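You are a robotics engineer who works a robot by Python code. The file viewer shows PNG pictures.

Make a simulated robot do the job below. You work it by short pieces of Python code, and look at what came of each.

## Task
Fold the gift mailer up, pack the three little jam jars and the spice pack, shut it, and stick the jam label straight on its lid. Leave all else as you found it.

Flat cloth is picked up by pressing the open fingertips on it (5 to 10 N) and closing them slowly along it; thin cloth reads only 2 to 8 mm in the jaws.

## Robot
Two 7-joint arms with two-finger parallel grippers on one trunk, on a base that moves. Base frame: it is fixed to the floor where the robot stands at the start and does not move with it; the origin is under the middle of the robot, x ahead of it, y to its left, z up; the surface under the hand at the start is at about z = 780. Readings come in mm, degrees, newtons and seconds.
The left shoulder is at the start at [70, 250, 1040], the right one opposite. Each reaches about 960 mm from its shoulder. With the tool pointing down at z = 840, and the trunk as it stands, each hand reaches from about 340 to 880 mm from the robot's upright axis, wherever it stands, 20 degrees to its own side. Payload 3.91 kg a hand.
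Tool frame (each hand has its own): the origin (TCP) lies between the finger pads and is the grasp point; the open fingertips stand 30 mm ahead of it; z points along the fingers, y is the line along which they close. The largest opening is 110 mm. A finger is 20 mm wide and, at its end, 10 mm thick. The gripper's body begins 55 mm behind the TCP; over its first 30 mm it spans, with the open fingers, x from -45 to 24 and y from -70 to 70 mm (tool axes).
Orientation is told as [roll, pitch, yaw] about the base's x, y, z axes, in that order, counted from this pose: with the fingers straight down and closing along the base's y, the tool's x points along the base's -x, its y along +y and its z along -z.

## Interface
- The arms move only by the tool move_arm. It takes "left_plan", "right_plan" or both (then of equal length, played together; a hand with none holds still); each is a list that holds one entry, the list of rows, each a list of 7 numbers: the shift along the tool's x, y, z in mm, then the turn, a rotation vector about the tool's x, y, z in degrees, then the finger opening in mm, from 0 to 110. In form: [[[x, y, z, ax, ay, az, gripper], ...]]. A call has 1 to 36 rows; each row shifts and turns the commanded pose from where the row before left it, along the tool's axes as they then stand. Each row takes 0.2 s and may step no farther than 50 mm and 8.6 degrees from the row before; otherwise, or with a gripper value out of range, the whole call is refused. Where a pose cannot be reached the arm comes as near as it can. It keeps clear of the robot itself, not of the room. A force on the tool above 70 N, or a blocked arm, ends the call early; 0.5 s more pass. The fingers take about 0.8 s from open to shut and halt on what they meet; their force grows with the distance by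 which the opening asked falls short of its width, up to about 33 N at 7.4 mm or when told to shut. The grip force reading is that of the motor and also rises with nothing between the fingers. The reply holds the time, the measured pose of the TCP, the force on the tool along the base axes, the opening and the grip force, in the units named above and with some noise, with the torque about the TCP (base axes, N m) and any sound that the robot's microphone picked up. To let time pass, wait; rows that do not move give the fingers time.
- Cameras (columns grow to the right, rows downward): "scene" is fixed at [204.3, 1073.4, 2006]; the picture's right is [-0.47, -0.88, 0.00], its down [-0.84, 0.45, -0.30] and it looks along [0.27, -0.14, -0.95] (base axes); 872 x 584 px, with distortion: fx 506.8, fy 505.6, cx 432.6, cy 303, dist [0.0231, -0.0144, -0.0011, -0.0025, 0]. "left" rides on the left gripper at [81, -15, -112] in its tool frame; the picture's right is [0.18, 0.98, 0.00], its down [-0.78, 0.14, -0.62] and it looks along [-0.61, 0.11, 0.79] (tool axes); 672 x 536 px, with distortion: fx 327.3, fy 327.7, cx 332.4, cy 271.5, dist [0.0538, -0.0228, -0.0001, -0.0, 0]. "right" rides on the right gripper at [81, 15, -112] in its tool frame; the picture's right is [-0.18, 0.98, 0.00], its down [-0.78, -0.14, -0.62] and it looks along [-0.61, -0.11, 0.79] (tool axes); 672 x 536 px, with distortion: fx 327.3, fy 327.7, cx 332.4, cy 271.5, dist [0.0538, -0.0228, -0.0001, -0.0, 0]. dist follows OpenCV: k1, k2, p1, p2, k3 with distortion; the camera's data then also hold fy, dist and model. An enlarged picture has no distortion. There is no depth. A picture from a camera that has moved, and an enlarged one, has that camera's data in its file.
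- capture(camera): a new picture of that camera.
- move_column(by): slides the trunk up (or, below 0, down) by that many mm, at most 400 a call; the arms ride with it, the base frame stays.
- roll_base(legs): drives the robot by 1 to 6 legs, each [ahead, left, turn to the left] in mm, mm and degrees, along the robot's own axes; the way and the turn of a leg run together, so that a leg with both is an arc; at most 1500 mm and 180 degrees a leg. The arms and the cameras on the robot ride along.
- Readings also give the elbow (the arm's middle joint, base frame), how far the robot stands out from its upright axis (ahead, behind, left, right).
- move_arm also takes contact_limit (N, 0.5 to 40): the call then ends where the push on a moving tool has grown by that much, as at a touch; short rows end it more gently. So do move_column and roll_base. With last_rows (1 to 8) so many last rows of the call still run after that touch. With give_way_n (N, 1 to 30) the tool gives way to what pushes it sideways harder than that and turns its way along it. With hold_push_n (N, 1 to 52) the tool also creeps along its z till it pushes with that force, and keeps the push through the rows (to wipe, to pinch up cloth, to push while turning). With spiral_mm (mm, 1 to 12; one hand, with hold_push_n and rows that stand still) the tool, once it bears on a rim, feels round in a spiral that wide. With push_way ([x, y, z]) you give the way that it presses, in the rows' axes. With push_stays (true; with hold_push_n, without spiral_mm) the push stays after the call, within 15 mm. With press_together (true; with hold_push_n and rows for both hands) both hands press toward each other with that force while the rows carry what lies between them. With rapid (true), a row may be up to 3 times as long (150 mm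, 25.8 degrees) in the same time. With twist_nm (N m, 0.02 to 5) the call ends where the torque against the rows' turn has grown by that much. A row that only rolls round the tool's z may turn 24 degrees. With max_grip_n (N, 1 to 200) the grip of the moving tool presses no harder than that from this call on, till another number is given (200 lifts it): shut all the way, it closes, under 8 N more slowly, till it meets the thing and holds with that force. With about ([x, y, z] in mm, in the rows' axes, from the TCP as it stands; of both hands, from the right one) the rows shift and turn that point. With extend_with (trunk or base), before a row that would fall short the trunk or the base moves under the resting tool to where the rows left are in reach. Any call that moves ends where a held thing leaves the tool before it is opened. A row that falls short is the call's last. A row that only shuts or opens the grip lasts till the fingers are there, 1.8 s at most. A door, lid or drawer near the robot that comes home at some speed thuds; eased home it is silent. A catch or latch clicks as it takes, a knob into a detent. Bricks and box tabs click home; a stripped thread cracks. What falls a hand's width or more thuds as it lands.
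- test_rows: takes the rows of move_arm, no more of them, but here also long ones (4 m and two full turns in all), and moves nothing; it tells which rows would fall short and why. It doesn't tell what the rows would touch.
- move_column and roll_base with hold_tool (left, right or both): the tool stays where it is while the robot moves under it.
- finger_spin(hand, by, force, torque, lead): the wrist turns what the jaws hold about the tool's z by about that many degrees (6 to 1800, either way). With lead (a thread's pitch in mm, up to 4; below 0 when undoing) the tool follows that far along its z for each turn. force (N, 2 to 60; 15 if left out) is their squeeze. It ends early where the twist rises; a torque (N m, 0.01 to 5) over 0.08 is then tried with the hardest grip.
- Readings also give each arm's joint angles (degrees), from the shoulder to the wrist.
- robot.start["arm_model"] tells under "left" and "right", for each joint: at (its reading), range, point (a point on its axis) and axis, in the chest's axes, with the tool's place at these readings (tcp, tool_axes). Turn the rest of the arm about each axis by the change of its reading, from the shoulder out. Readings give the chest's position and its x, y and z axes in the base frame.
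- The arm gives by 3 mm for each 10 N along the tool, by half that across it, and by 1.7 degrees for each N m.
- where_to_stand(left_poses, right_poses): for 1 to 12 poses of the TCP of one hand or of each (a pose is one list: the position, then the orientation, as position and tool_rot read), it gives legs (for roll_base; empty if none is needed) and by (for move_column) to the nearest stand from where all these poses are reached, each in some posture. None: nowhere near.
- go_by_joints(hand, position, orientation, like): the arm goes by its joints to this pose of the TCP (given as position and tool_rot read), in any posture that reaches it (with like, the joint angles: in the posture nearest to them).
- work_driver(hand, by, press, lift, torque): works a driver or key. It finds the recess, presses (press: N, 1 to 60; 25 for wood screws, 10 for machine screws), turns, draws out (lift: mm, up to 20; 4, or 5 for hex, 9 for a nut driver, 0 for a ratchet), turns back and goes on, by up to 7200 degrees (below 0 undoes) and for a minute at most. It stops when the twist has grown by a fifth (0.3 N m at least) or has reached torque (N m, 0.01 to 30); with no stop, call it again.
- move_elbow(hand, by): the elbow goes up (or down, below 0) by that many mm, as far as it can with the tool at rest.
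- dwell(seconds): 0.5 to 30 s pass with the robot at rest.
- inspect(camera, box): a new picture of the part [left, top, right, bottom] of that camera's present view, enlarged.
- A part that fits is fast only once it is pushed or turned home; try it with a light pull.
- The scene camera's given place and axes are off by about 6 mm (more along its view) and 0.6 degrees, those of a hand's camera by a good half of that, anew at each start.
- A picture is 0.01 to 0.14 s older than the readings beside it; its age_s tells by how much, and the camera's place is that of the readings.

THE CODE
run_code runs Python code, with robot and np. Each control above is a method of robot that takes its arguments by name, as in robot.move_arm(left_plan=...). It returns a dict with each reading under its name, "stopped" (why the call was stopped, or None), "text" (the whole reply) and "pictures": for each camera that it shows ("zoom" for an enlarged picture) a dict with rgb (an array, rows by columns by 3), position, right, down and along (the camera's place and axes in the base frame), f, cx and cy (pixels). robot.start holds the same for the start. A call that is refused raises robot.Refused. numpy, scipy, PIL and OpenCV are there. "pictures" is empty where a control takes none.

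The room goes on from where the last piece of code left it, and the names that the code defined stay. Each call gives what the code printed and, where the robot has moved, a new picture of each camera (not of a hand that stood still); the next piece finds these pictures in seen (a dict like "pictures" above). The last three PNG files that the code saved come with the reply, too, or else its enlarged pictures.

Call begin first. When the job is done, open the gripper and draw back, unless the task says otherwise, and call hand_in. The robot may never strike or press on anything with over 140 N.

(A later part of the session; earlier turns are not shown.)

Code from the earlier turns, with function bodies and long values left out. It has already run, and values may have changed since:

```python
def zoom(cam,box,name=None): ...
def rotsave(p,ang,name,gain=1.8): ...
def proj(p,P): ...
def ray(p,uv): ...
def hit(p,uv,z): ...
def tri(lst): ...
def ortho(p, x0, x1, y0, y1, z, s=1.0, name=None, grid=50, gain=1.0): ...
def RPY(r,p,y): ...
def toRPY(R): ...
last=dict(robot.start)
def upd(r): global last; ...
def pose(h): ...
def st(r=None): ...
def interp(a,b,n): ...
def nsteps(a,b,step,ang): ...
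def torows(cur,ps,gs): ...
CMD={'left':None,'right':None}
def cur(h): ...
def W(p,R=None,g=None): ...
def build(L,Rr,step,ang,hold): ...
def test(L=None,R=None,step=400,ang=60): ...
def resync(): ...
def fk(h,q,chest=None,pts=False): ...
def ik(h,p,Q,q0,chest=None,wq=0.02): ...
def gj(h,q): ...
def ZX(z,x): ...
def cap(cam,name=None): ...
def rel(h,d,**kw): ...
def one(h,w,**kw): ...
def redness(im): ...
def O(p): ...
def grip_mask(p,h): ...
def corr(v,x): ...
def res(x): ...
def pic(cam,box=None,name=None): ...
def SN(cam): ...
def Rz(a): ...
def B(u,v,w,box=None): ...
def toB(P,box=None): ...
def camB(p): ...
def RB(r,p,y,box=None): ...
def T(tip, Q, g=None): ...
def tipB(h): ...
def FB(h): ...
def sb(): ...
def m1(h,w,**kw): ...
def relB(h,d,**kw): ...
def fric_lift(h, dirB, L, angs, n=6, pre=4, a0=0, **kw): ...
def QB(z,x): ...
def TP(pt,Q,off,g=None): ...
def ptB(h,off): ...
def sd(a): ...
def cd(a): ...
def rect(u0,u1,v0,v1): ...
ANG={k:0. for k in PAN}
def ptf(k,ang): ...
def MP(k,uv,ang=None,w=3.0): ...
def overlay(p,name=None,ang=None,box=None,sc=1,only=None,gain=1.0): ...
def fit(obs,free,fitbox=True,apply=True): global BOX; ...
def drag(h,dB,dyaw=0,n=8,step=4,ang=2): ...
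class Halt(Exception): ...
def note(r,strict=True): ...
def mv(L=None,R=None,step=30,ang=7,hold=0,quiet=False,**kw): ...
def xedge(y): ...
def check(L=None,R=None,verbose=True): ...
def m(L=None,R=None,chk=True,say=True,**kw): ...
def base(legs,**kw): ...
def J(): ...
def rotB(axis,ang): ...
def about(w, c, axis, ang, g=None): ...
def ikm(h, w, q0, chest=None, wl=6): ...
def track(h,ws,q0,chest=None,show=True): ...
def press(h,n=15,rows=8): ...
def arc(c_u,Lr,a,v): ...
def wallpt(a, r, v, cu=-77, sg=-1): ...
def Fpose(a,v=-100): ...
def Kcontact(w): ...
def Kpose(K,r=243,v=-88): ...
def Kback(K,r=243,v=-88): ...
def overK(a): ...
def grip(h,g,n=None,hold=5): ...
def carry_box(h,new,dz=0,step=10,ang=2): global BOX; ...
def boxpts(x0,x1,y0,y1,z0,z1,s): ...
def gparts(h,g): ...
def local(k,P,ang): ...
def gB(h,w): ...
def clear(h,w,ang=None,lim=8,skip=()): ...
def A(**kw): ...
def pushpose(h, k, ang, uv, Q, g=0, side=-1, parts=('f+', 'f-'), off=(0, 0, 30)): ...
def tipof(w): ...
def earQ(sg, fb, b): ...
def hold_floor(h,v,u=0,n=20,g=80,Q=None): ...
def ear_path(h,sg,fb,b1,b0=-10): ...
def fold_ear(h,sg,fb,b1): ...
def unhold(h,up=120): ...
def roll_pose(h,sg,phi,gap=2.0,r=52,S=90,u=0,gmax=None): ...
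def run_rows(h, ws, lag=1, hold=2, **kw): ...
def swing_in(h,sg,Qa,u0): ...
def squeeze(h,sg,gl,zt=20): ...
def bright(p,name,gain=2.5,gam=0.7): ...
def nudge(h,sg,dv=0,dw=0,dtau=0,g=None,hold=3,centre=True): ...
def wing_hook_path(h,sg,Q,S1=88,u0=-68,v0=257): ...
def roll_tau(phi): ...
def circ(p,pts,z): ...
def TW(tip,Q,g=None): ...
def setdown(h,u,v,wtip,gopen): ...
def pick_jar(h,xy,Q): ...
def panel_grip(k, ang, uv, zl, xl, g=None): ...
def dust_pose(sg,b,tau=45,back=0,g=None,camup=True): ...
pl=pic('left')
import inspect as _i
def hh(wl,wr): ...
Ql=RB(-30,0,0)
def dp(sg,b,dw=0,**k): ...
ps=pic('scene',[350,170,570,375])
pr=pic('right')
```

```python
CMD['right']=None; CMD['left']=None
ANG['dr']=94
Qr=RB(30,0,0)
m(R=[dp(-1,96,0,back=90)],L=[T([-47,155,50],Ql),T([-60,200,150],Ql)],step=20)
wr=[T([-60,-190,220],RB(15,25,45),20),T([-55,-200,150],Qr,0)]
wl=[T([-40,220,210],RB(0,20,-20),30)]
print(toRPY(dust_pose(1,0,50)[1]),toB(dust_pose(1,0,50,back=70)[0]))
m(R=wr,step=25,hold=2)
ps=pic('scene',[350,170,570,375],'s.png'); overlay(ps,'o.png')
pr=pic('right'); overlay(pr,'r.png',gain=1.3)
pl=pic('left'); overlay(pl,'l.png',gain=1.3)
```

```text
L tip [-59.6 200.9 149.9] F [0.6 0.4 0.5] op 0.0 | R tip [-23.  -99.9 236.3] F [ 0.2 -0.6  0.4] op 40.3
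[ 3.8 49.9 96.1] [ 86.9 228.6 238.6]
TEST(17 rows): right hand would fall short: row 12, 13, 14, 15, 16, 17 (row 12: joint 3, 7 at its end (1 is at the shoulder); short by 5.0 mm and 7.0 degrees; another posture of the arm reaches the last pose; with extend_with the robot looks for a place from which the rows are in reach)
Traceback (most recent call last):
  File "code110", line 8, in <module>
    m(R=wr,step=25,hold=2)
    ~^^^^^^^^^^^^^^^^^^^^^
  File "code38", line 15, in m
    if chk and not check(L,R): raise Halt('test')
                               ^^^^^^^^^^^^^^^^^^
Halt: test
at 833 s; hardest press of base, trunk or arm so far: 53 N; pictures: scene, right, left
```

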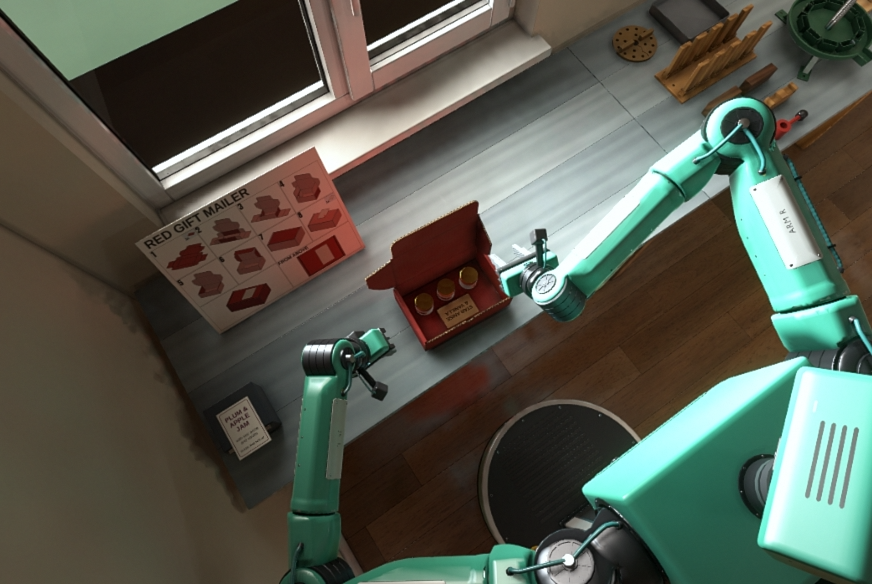

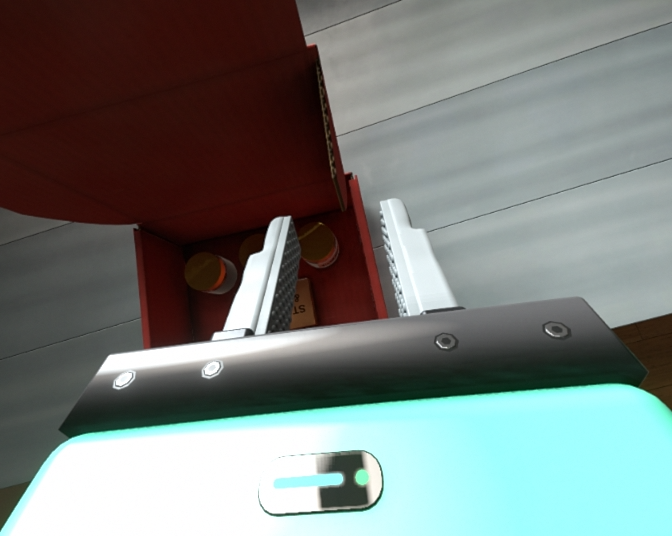

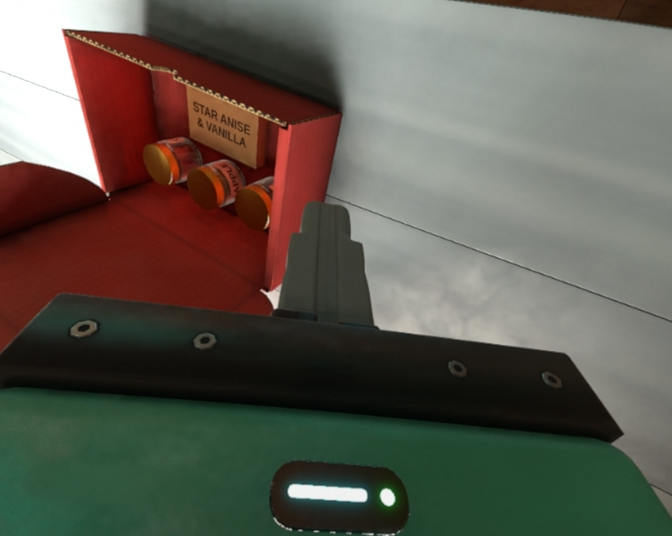

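```python
Qr=rotB([1,0,0],30)@RB(0,0,180)
print(Qr[:,2], toRPY(pose('right')[1]))
wr=[T([-55,-190,170],Qr,0)]
m(R=wr,step=25,hold=2)
ps=pic('scene',[350,170,570,375],'s.png'); overlay(ps,'o.png')
pr=pic('right'); overlay(pr,'r.png',gain=1.3)
pl=pic('left'); overlay(pl,'l.png',gain=1.3)
```

```text
[-0.   0.5 -0.9] [ -0.1  47.3 177.3]
  L tip [-58.6 200.9 151.4] F [ 0.6 -0.3  0. ] op 0.0 | R tip [ -55.4 -189.5  169.2] F [-0.  -0.1  0. ] op 0.3
at 835 s; hardest press of base, trunk or arm so far: 53 N; pictures: scene, right, o.png, r.png, l.png
```

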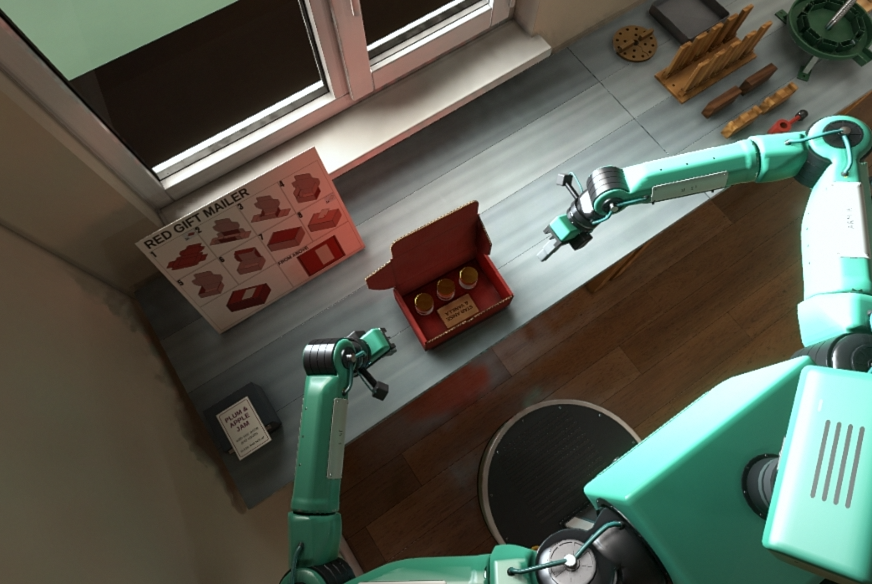

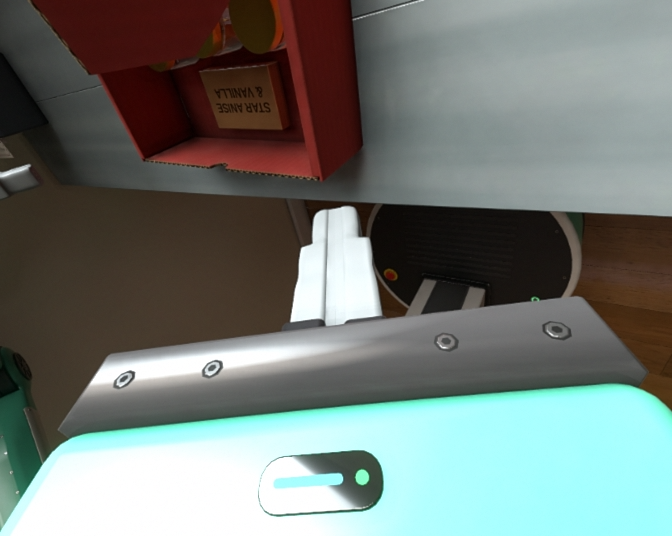

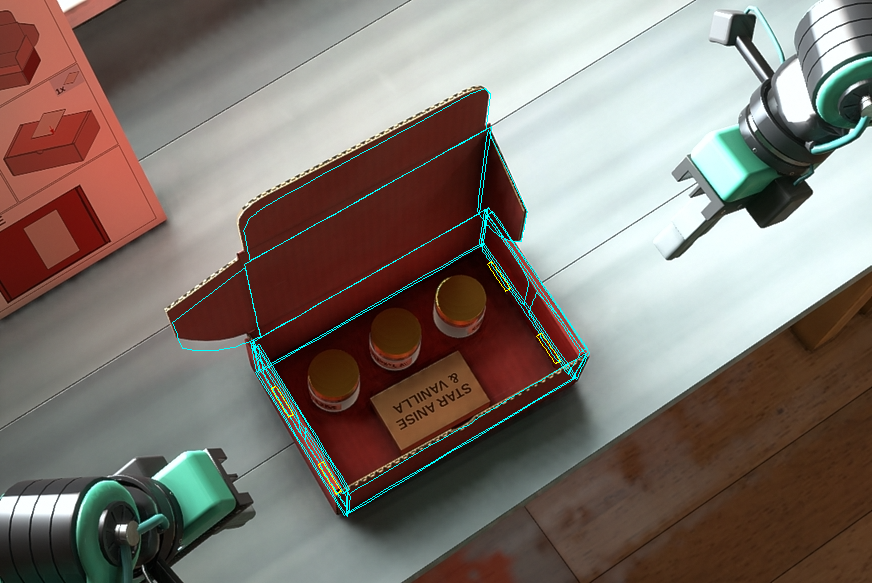

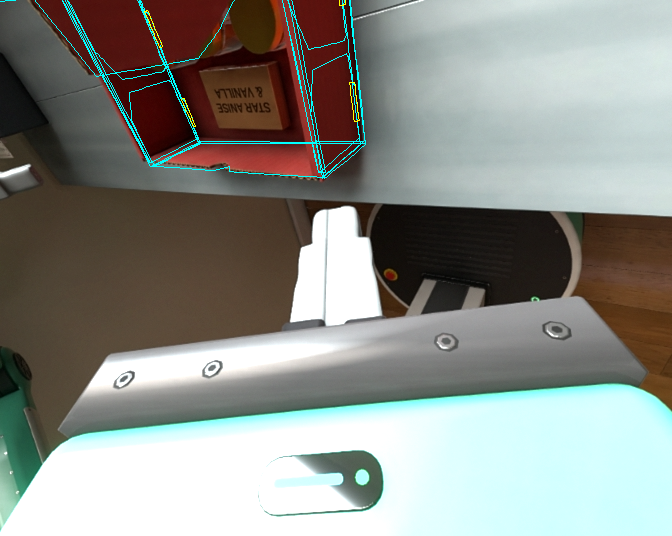

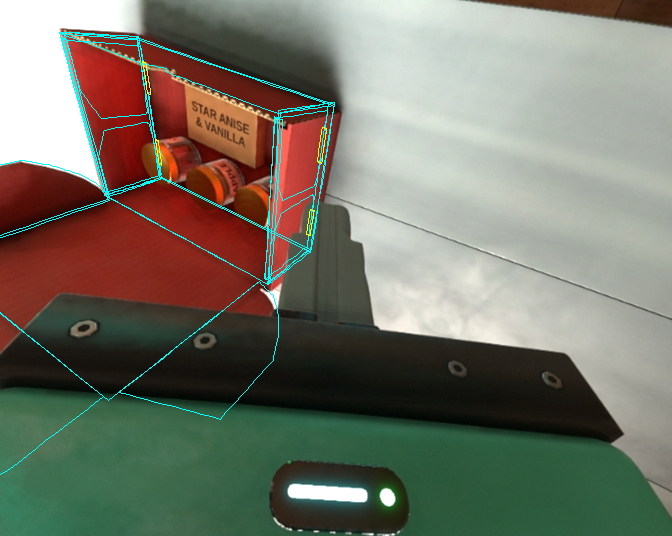

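```python
fit([(ps,'dl',(273,177.5),(166,311)),(ps,'F',(-153,119),(343,492)),(ps,'F',(-153,-119),(585,350)),(ps,'lid',(303,-111),(490,124)),(ps,'lid',(303,111),(240,255)),
 (pl,'F',(-153,119),(286,124)),(pl,'F',(-153,-119),(67,33)),(pr,'F',(-153,119),(146,161)),(pr,'F',(-153,-119),(318,178))],['lid','dl','F'])
overlay(ps,'o.png'); overlay(pr,'r.png',gain=1.3); overlay(pl,'l.png')
Qr=rotB([1,0,0],30)@RB(0,0,180)
wR=T([-45,-135,35],Qr,0)
print(clear('right',wR),[round(hh(dust_pose(1,b,50,g=2),wR)) for b in (90,110,135,140)])
wl=[T([-20,240,220],RB(-10,20,45),36),dust_pose(1,0,50,back=70,g=36),dust_pose(1,0,50)]+[dust_pose(1,b,50) for b in range(10,141,10)]
print(check(L=wl), check(R=[T([-45,-165,70],Qr,0),wR]))
```

```text
box [543.7 840.2   1.9] {'lid': 2.9, 'dl': 0.1, 'F': 80.6} res [0.3 1.9 4.2 0.3 0.6 2.4 2.9 1.6 1.5]
['f-/eFr 6', 'f-/Sr 3'] [167, 134, 107, 99]
True True
at 835 s; hardest press of base, trunk or arm so far: 53 N; pictures: scene, o.png, r.png, l.png
```

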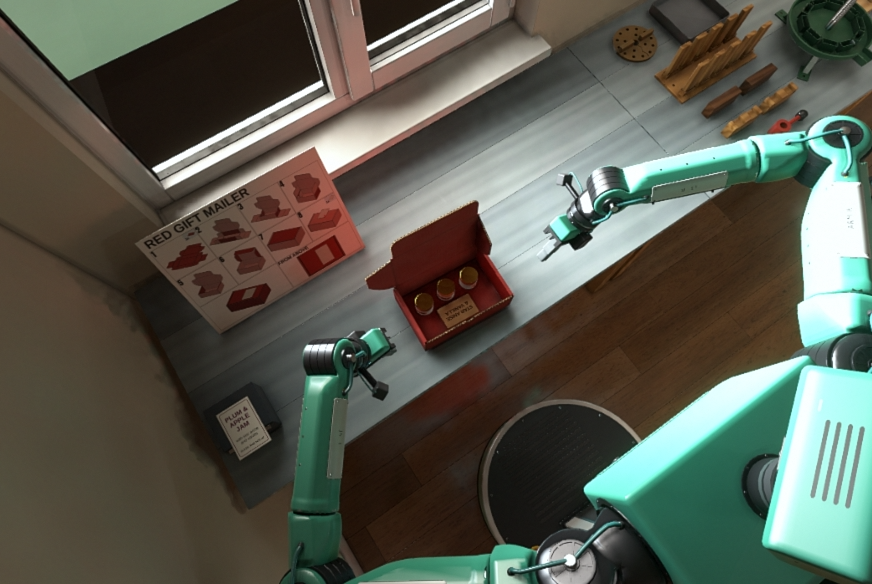

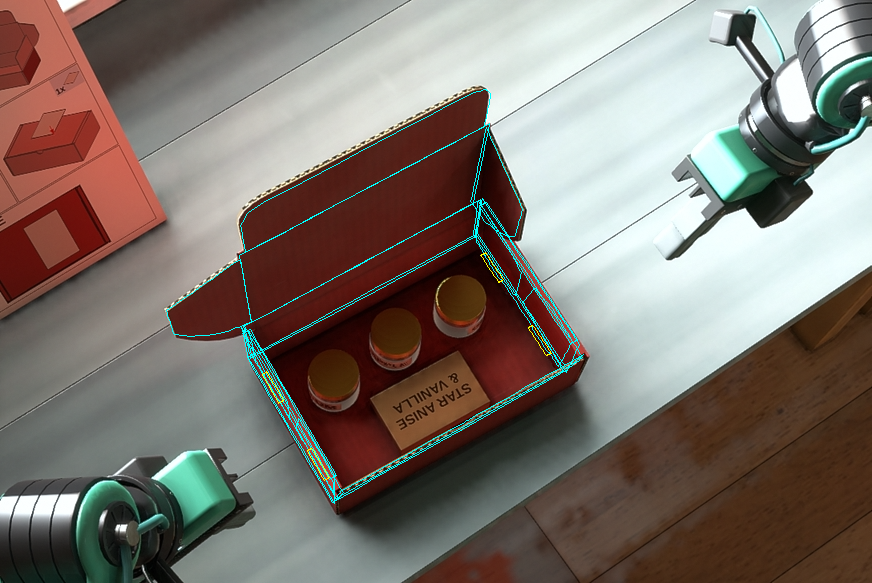

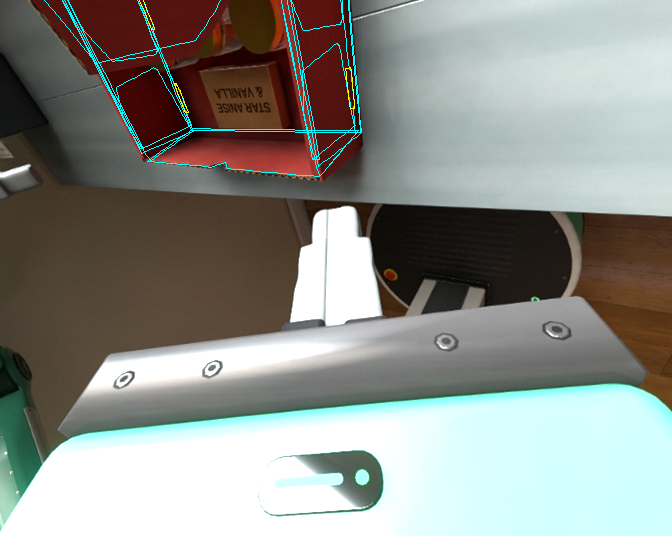

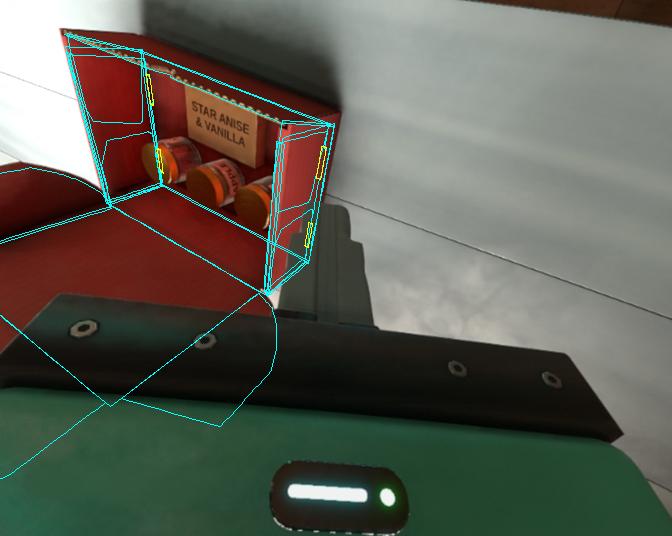

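```python
ANG['F']=88.5
fit([(ps,'dl',(273,177.5),(166,311)),(ps,'F',(-153,119),(343,492)),(ps,'F',(-153,-119),(585,350)),(ps,'lid',(303,-111),(490,124)),(ps,'lid',(303,111),(240,255)),
 (pl,'F',(-153,119),(286,124)),(pl,'F',(-153,-119),(67,33)),(pr,'F',(-153,119),(146,161)),(pr,'F',(-153,-119),(318,178)),
 (pl,'floor',(-77,122),(339,112)),(pl,'floor',(-77,-122),(137,37)),(pr,'floor',(-77,-122),(361,146)),(ps,'floor',(-77,122),(341,513)),(pl,'K',(152.5,-119),(107,196)),(pl,'K',(152.5,119),(268,290))],['lid','dl','F','K'])
overlay(ps,'o.png'); overlay(pr,'r.png',gain=1.3); overlay(pl,'l.png')
```

```text
box [531.8 840.    1.9] {'lid': 1.5, 'dl': -1.5, 'F': 89.6, 'K': 85.6} res [0.1 2.  4.  0.4 0.7 2.8 3.5 0.9 0.8 1.4 1.5 1.3 2.2 1.4 1.3]
at 835 s; hardest press of base, trunk or arm so far: 53 N; pictures: o.png, r.png, l.png
```

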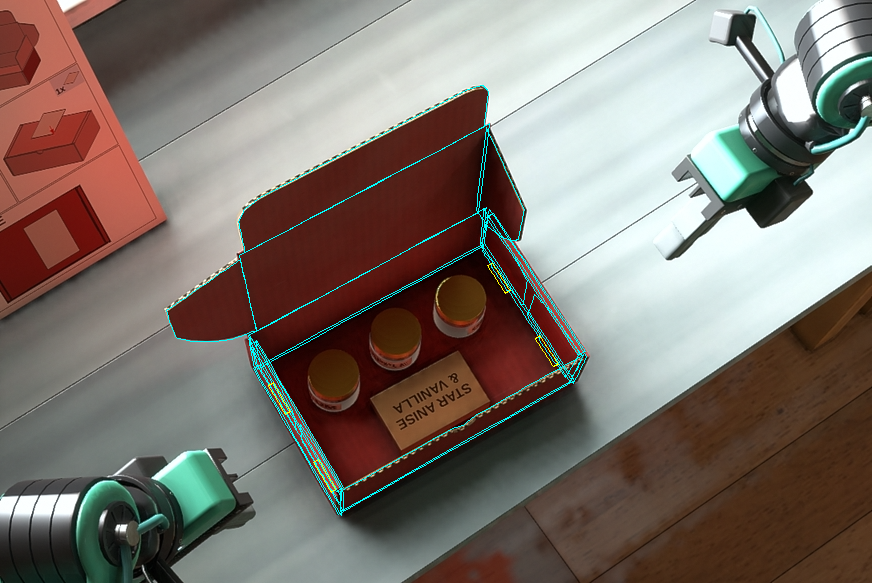

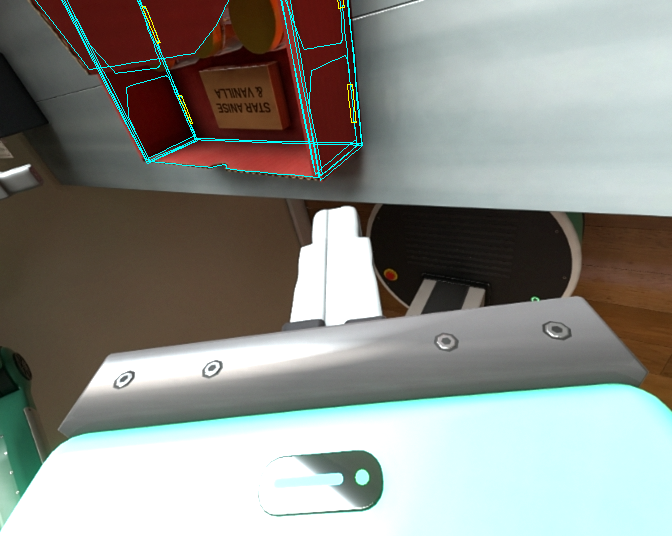

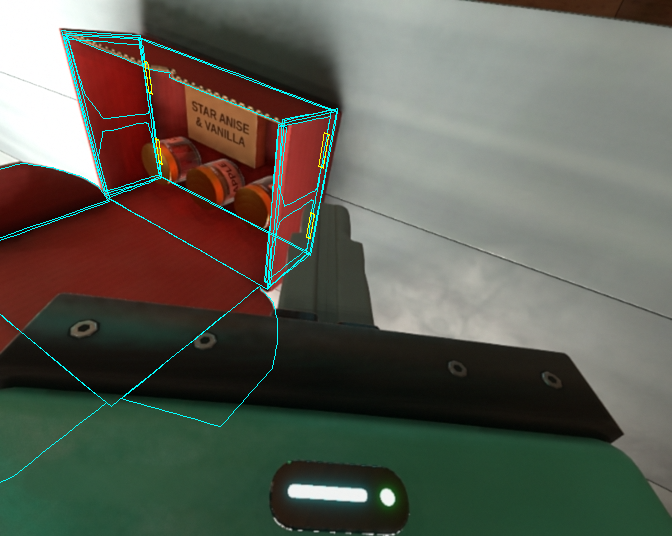

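```python
CMD['right']=None; CMD['left']=None
Qr=rotB([1,0,0],30)@RB(0,0,180)
m(R=[T([-45,-175,90],Qr,0),T([-45,-150,45],Qr),T([-45,-135.5,35],Qr)],step=20,hold=2)
CMD['left']=None
m(L=[T([-20,240,220],RB(-10,20,45),36),dust_pose(1,0,50,back=70,g=36)],step=25,hold=2)
CMD['left']=None
m(L=[dust_pose(1,0,50,back=40,g=36)],step=15,hold=2)
pl=pic('left'); overlay(pl,'l.png',gain=1.2)
ps=pic('scene',[350,170,570,375],'s.png'); overlay(ps,'o.png')
```

```text
L tip [-64.5 197.6 151.6] F [-0.3  0.2 -0.3] op 0.0 | R tip [ -43.8 -137.2   34.2] F [ 0.6 -0.6  0.4] op 0.3
  L tip [ 89.9 204.7 220. ] F [-0.1  0.6  0.8] op 35.9 | R tip [ -43.5 -137.3   34.3] F [-0.6  0.2  0.2] op 0.3
  L tip [ 88.4 181.5 199.4] F [0.2 0.2 0.2] op 35.9 | R tip [ -43.6 -137.2   34.4] F [-0.9  0.1 -0.4] op 0.3
at 843 s; hardest press of base, trunk or arm so far: 53 N; pictures: scene, right, left, l.png, s.png, o.png
```

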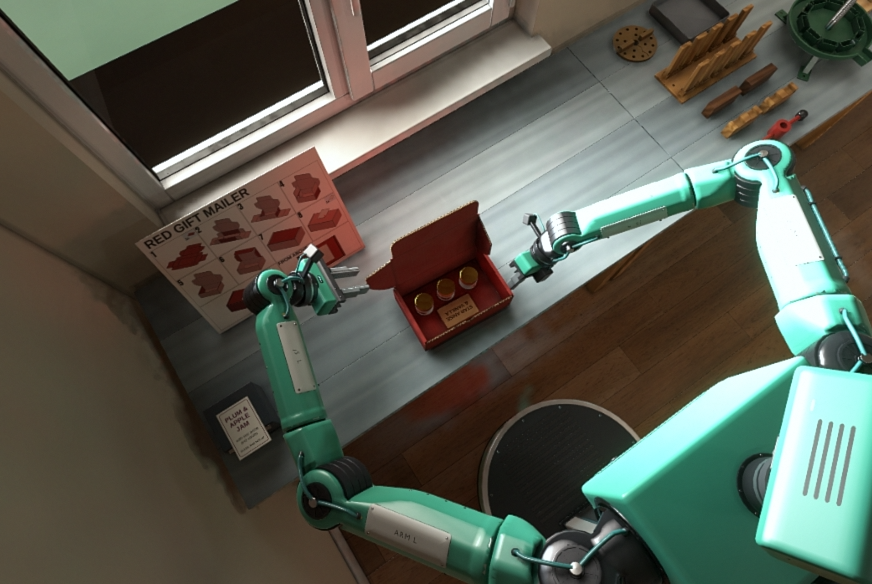

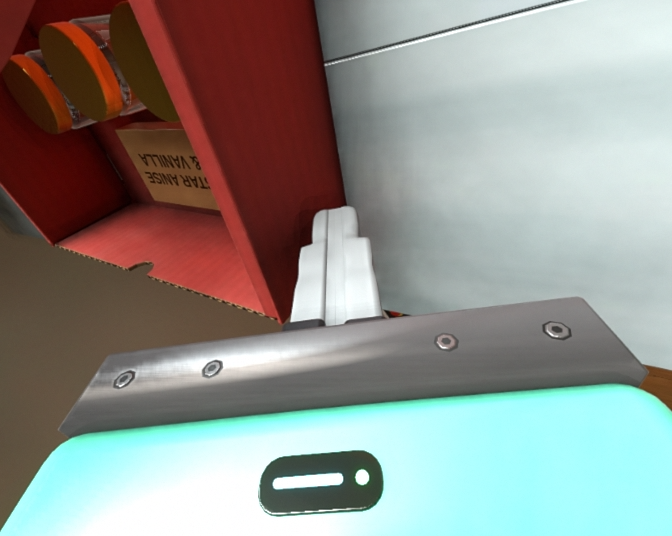

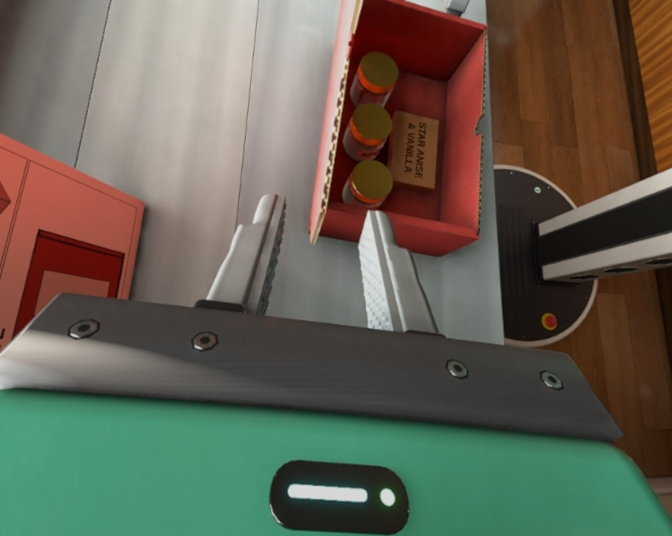

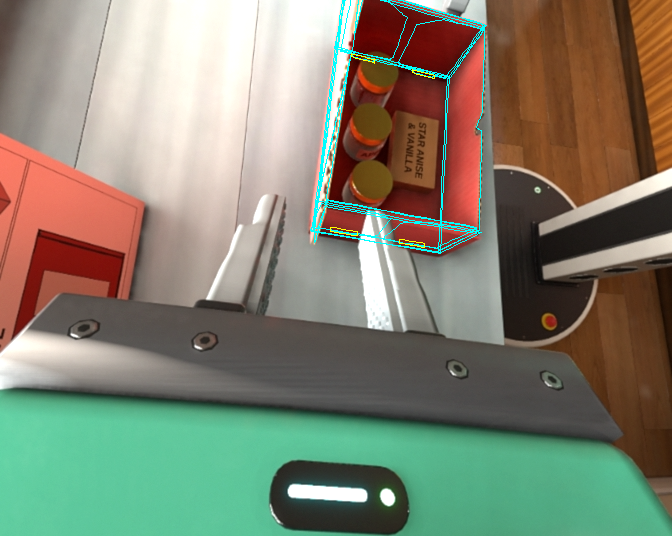

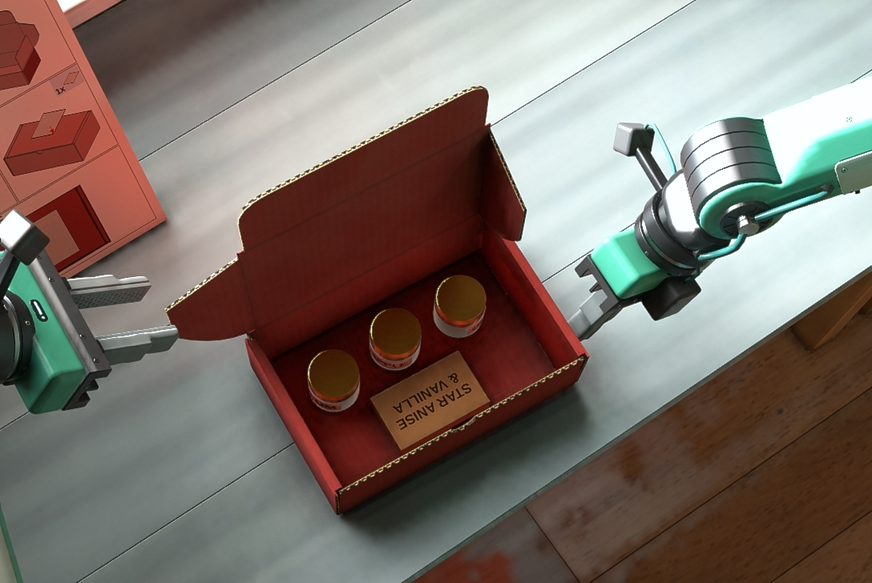

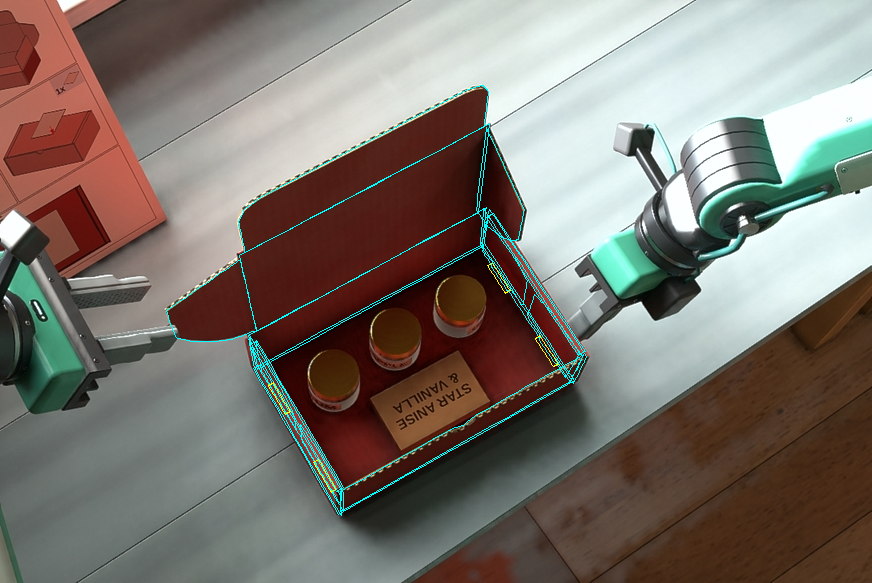

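```python
m(L=[dust_pose(1,-1,50,g=36)],step=12,hold=1)
grip('left',0,22,hold=7)
CMD['left']=None
m(L=[dp(1,b) for b in range(5,71,5)],step=12,ang=3.5,hold=2)
pl=pic('left'); overlay(pl,'l.png',ang=A(dl=70),gain=1.2)
ps=pic('scene',[350,170,570,375]); overlay(ps,'o.png',ang=A(dl=70))
```

```text
L tip [ 88.8 151.9 173.5] F [ 0.   0.5 -1.2] op 35.9 | R tip [ -43.5 -137.4   34.3] F [ 0.1 -0.1  0.2] op 0.3
  L tip [ 89.1 151.9 173.4] F [ 1.7 -0.6 -0.3] op 2.5 | R tip [ -43.4 -137.4   34.3] F [-0.1  1.1 -1.1] op 0.3
  grip 2.5 20.9
  L tip [ 48.8 125.3 174.7] F [-0.6  0.6 -1.3] op 2.5 | R tip [ -43.5 -137.2   34.2] F [-0.5  0.4 -0.4] op 0.3
at 853 s; hardest press of base, trunk or arm so far: 53 N; pictures: scene, left, l.png, o.png
```

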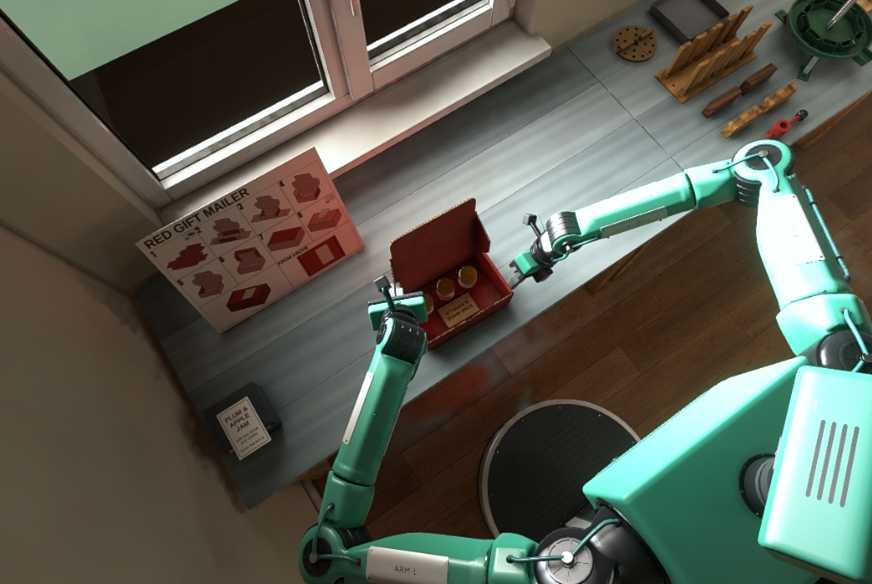

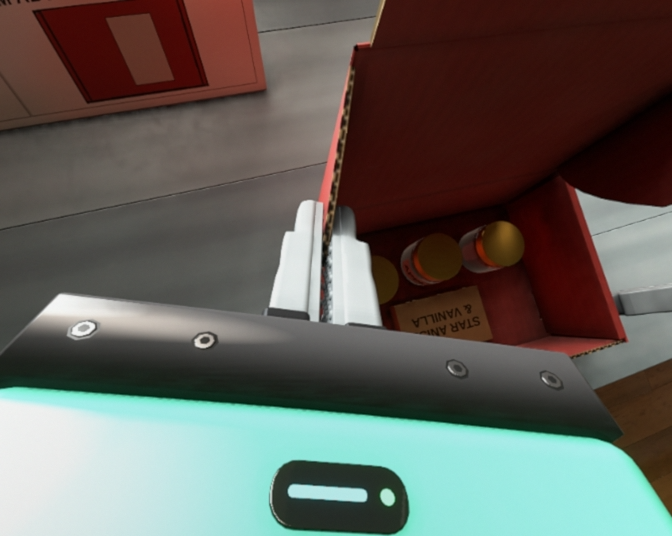

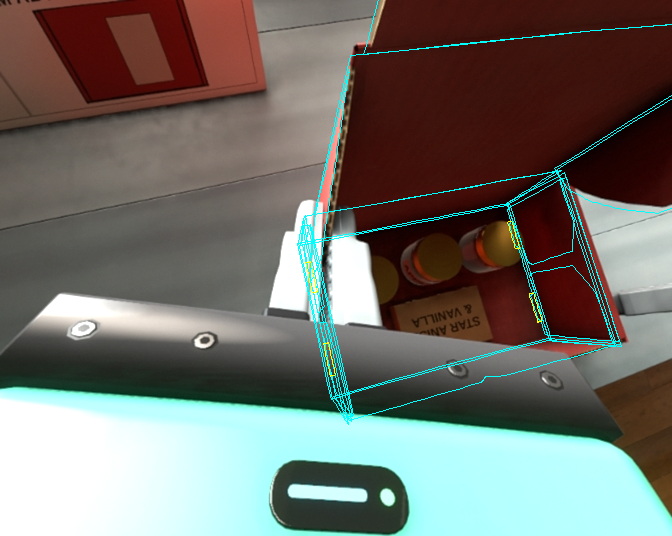

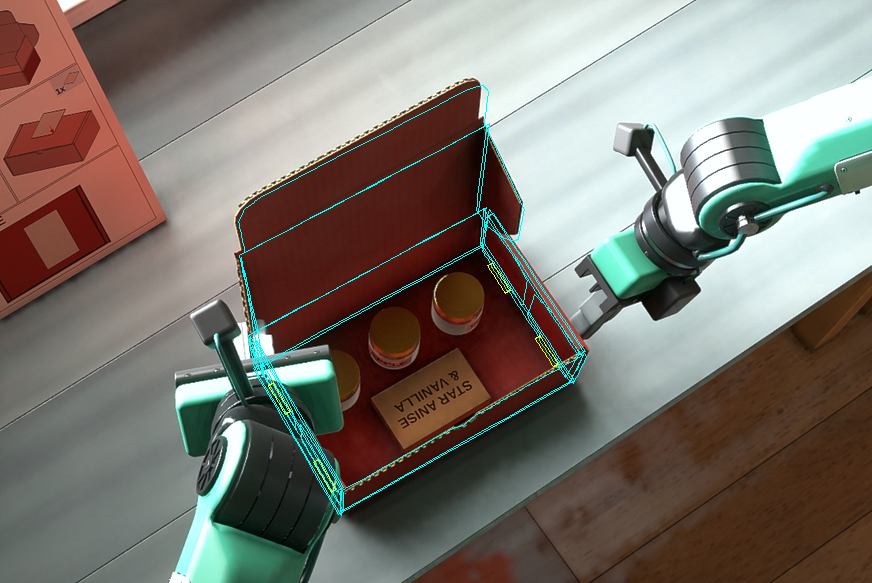

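```python
CMD['left']=None
m(L=[dp(1,b,-0.5) for b in range(74,139,4)],step=12,ang=3,hold=3)
pl=pic('left'); overlay(pl,'l0.png',ang=A(dl=138),gain=1.2)
m(L=[dp(1,b,-0.5) for b in range(134,96,-4)],step=12,ang=3,hold=2)
grip('left',40)
m(L=[dp(1,98,0,back=45),dp(1,98,0,back=90)],step=15,hold=2)
pl=pic('left'); overlay(pl,'l.png',ang=A(dl=94),gain=1.2)
ps=pic('scene',[350,170,570,375]); overlay(ps,'o.png',ang=A(dl=94))
```

```text
L tip [ 60.4  79.7 177.2] F [-1.   1.2 -1.7] op 2.4 | R tip [ -44.1 -138.    34.2] F [ 0.4 -0.5 -1.3] op 0.3
  L tip [ 48.8 105.9 176.2] F [ 0.1  0.6 -3.2] op 2.4 | R tip [ -44.1 -137.5   34.4] F [0.6 0.3 0.1] op 0.3
  L tip [ 48.5 105.6 176.1] F [ 0.7 -0.2  0.2] op 40.3 | R tip [ -44.7 -136.3   35.4] F [-0.1  1.  -0.4] op 0.3
  grip 40.3 0.0
  L tip [-17.3  94.4 237.2] F [ 0.1  0.5 -0.2] op 40.3 | R tip [ -44.7 -136.2   35.4] F [ 0.9  0.1 -0.8] op 0.3
at 869 s; hardest press of base, trunk or arm so far: 53 N; pictures: scene, left, l0.png, l.png, o.png
```

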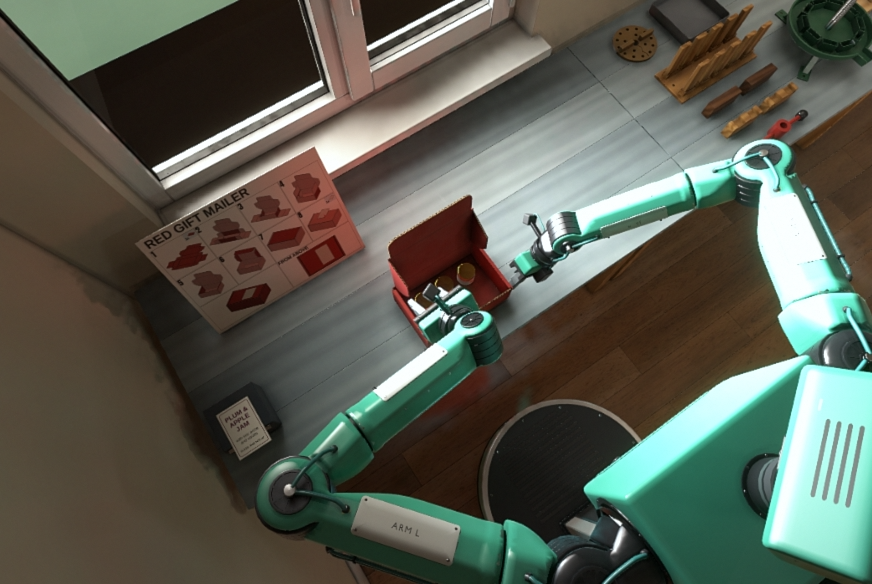

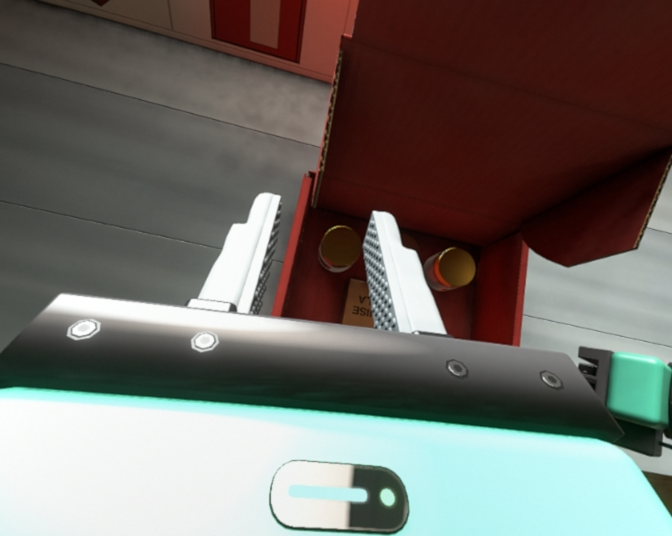

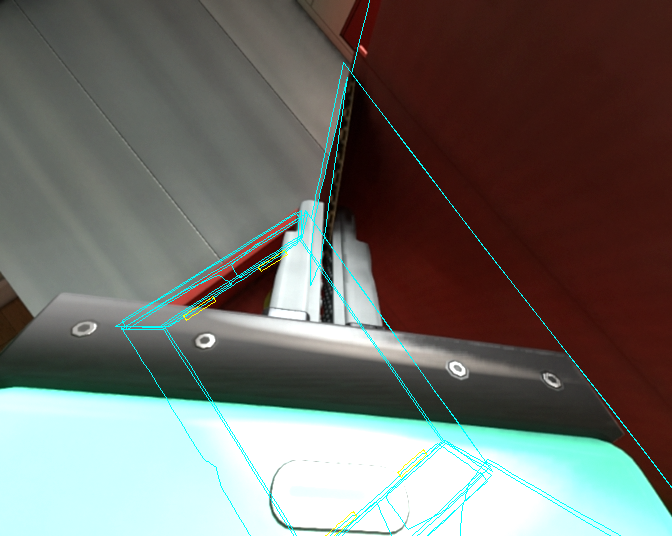

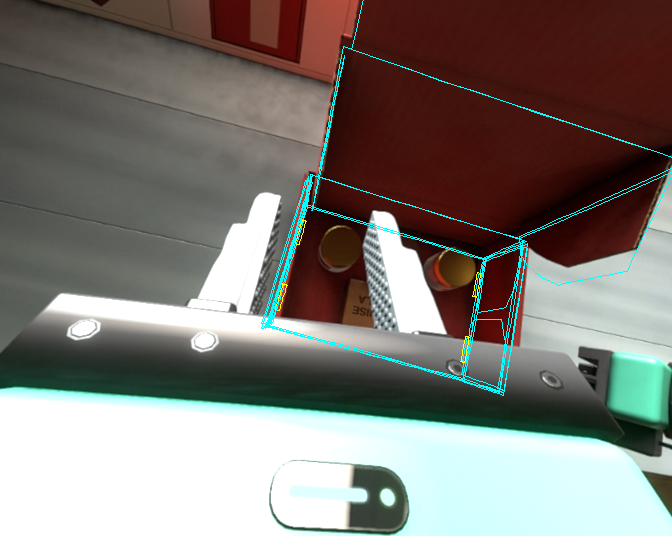

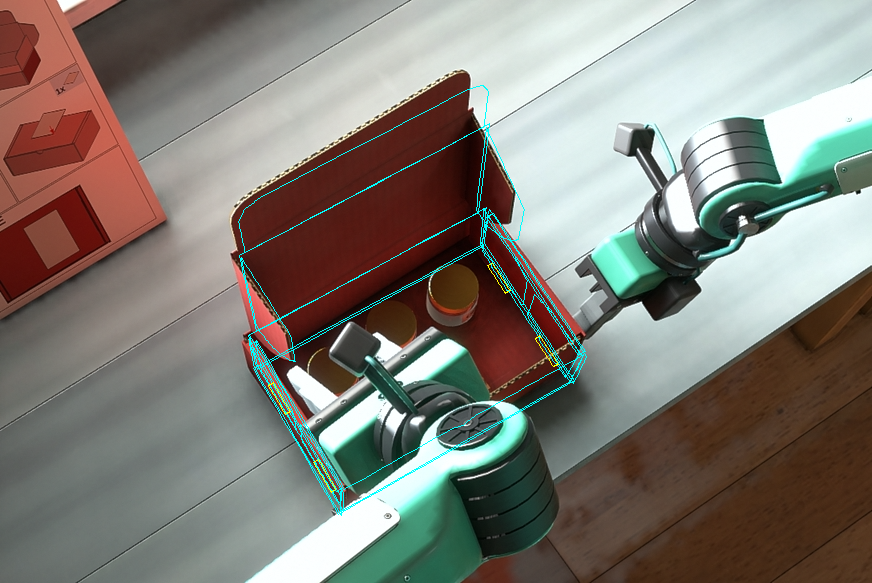

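```python
CMD['left']=None; CMD['right']=None
Ql=rotB([1,0,0],-30)@RB(0,0,180)
m(R=[T([-45,-160,50],Qr),T([-55,-200,170],Qr)],L=[T([-45,150,220],RB(-15,25,180)),T([-55,200,170],Ql)],step=20,hold=2)
ps=pic('scene',[350,170,570,375],'s.png'); 
pb=pic('scene',[130,140,370,340],'b.png')
pr=pic('right'); pl=pic('left')
```

```text
L tip [-53.6 199.9 171.4] F [0.1 0.6 0.4] op 40.3 | R tip [ -54.6 -200.   170.4] F [ 0.1 -0.5  0. ] op 0.3
at 872 s; hardest press of base, trunk or arm so far: 53 N; pictures: scene, right, left, s.png, b.png
```

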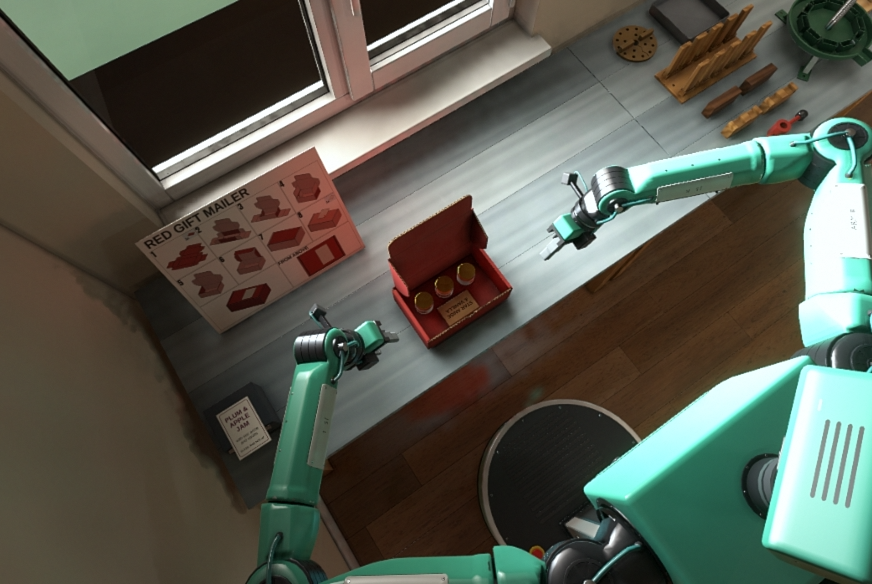

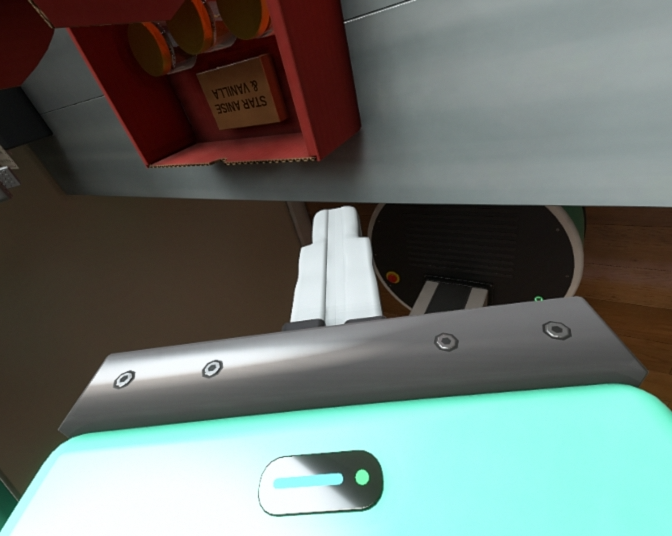

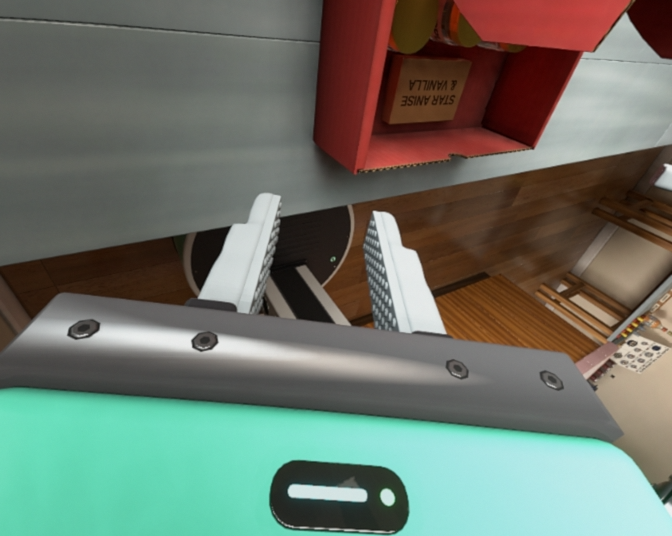

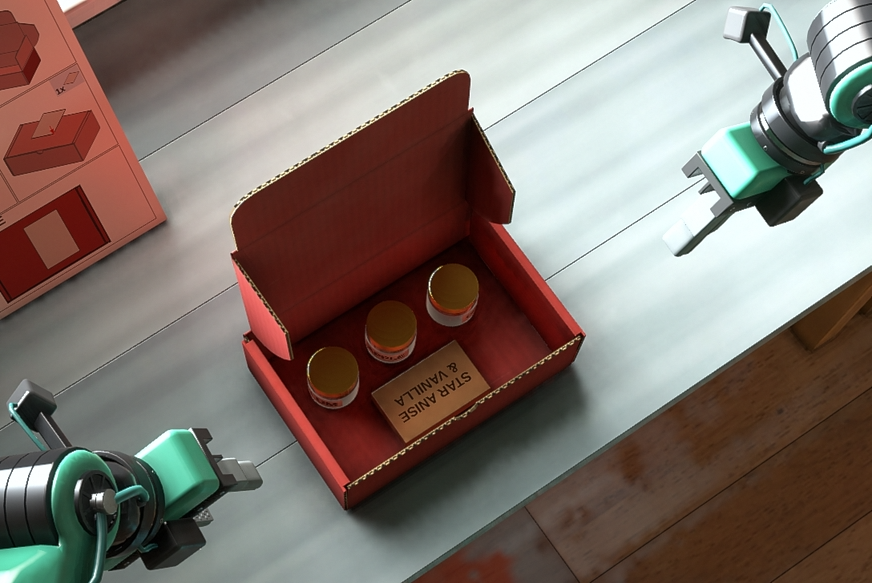

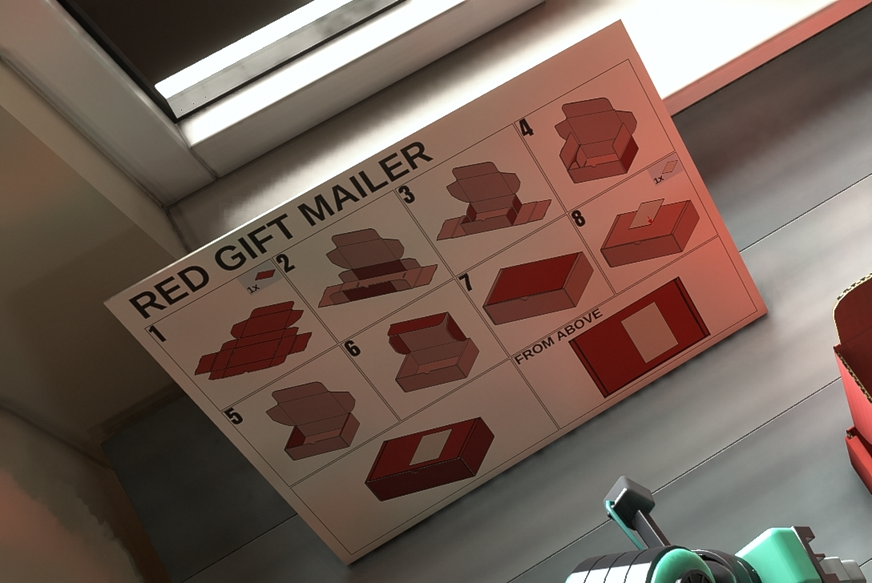

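```python
ANG['dl']=90
fit([(ps,'dl',(273,177.5),(288,332)),(ps,'dr',(273,-177.5),(513,190)),(ps,'F',(-153,119),(347,487)),(ps,'F',(-153,-119),(583,335)),(ps,'lid',(303,-111),(473,108)),(ps,'lid',(303,111),(233,254)),
 (pl,'F',(-153,119),(358,172)),(pl,'F',(-153,-119),(532,150)),(pr,'F',(-153,119),(150,166)),(pr,'F',(-153,-119),(316,160)),
 (pl,'floor',(-77,122),(314,141)),(pr,'floor',(-77,-122),(360,129)),(ps,'floor',(-77,122),(347,509)),(pl,'dl',(273,177.5),(593,50)),(pl,'dl',(218,177.5),(481,41))],['lid','dl','dr','F','K'])
overlay(ps,'o.png'); overlay(pr,'r.png',gain=1.3); overlay(pl,'l.png')
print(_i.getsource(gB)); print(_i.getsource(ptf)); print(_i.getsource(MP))
for n,P in GM.items() if 'GM' in globals() else []: print(n,P.min(0),P.max(0))
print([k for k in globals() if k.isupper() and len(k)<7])
```

```text
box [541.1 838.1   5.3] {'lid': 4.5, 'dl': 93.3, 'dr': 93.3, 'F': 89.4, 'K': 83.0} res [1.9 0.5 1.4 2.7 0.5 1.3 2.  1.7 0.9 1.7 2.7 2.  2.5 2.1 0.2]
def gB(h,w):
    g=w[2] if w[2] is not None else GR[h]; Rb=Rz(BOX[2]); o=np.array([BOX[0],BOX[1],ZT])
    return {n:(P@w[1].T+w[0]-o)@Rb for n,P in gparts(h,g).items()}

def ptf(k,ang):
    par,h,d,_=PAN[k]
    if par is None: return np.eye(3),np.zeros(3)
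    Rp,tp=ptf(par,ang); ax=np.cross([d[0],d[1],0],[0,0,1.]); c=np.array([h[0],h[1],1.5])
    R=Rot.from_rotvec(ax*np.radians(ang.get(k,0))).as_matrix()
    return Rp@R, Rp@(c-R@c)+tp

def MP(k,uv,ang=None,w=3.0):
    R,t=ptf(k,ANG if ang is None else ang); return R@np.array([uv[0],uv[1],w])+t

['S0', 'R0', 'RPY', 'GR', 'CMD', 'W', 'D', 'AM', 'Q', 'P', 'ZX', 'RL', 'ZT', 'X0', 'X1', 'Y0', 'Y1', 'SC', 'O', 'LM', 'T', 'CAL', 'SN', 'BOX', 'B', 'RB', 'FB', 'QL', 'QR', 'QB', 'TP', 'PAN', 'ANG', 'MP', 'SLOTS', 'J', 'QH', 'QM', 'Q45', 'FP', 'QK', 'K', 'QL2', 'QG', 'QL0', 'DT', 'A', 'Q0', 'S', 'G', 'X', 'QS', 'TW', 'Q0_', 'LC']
at 872 s; hardest press of base, trunk or arm so far: 53 N; pictures: o.png, r.png, l.png
```

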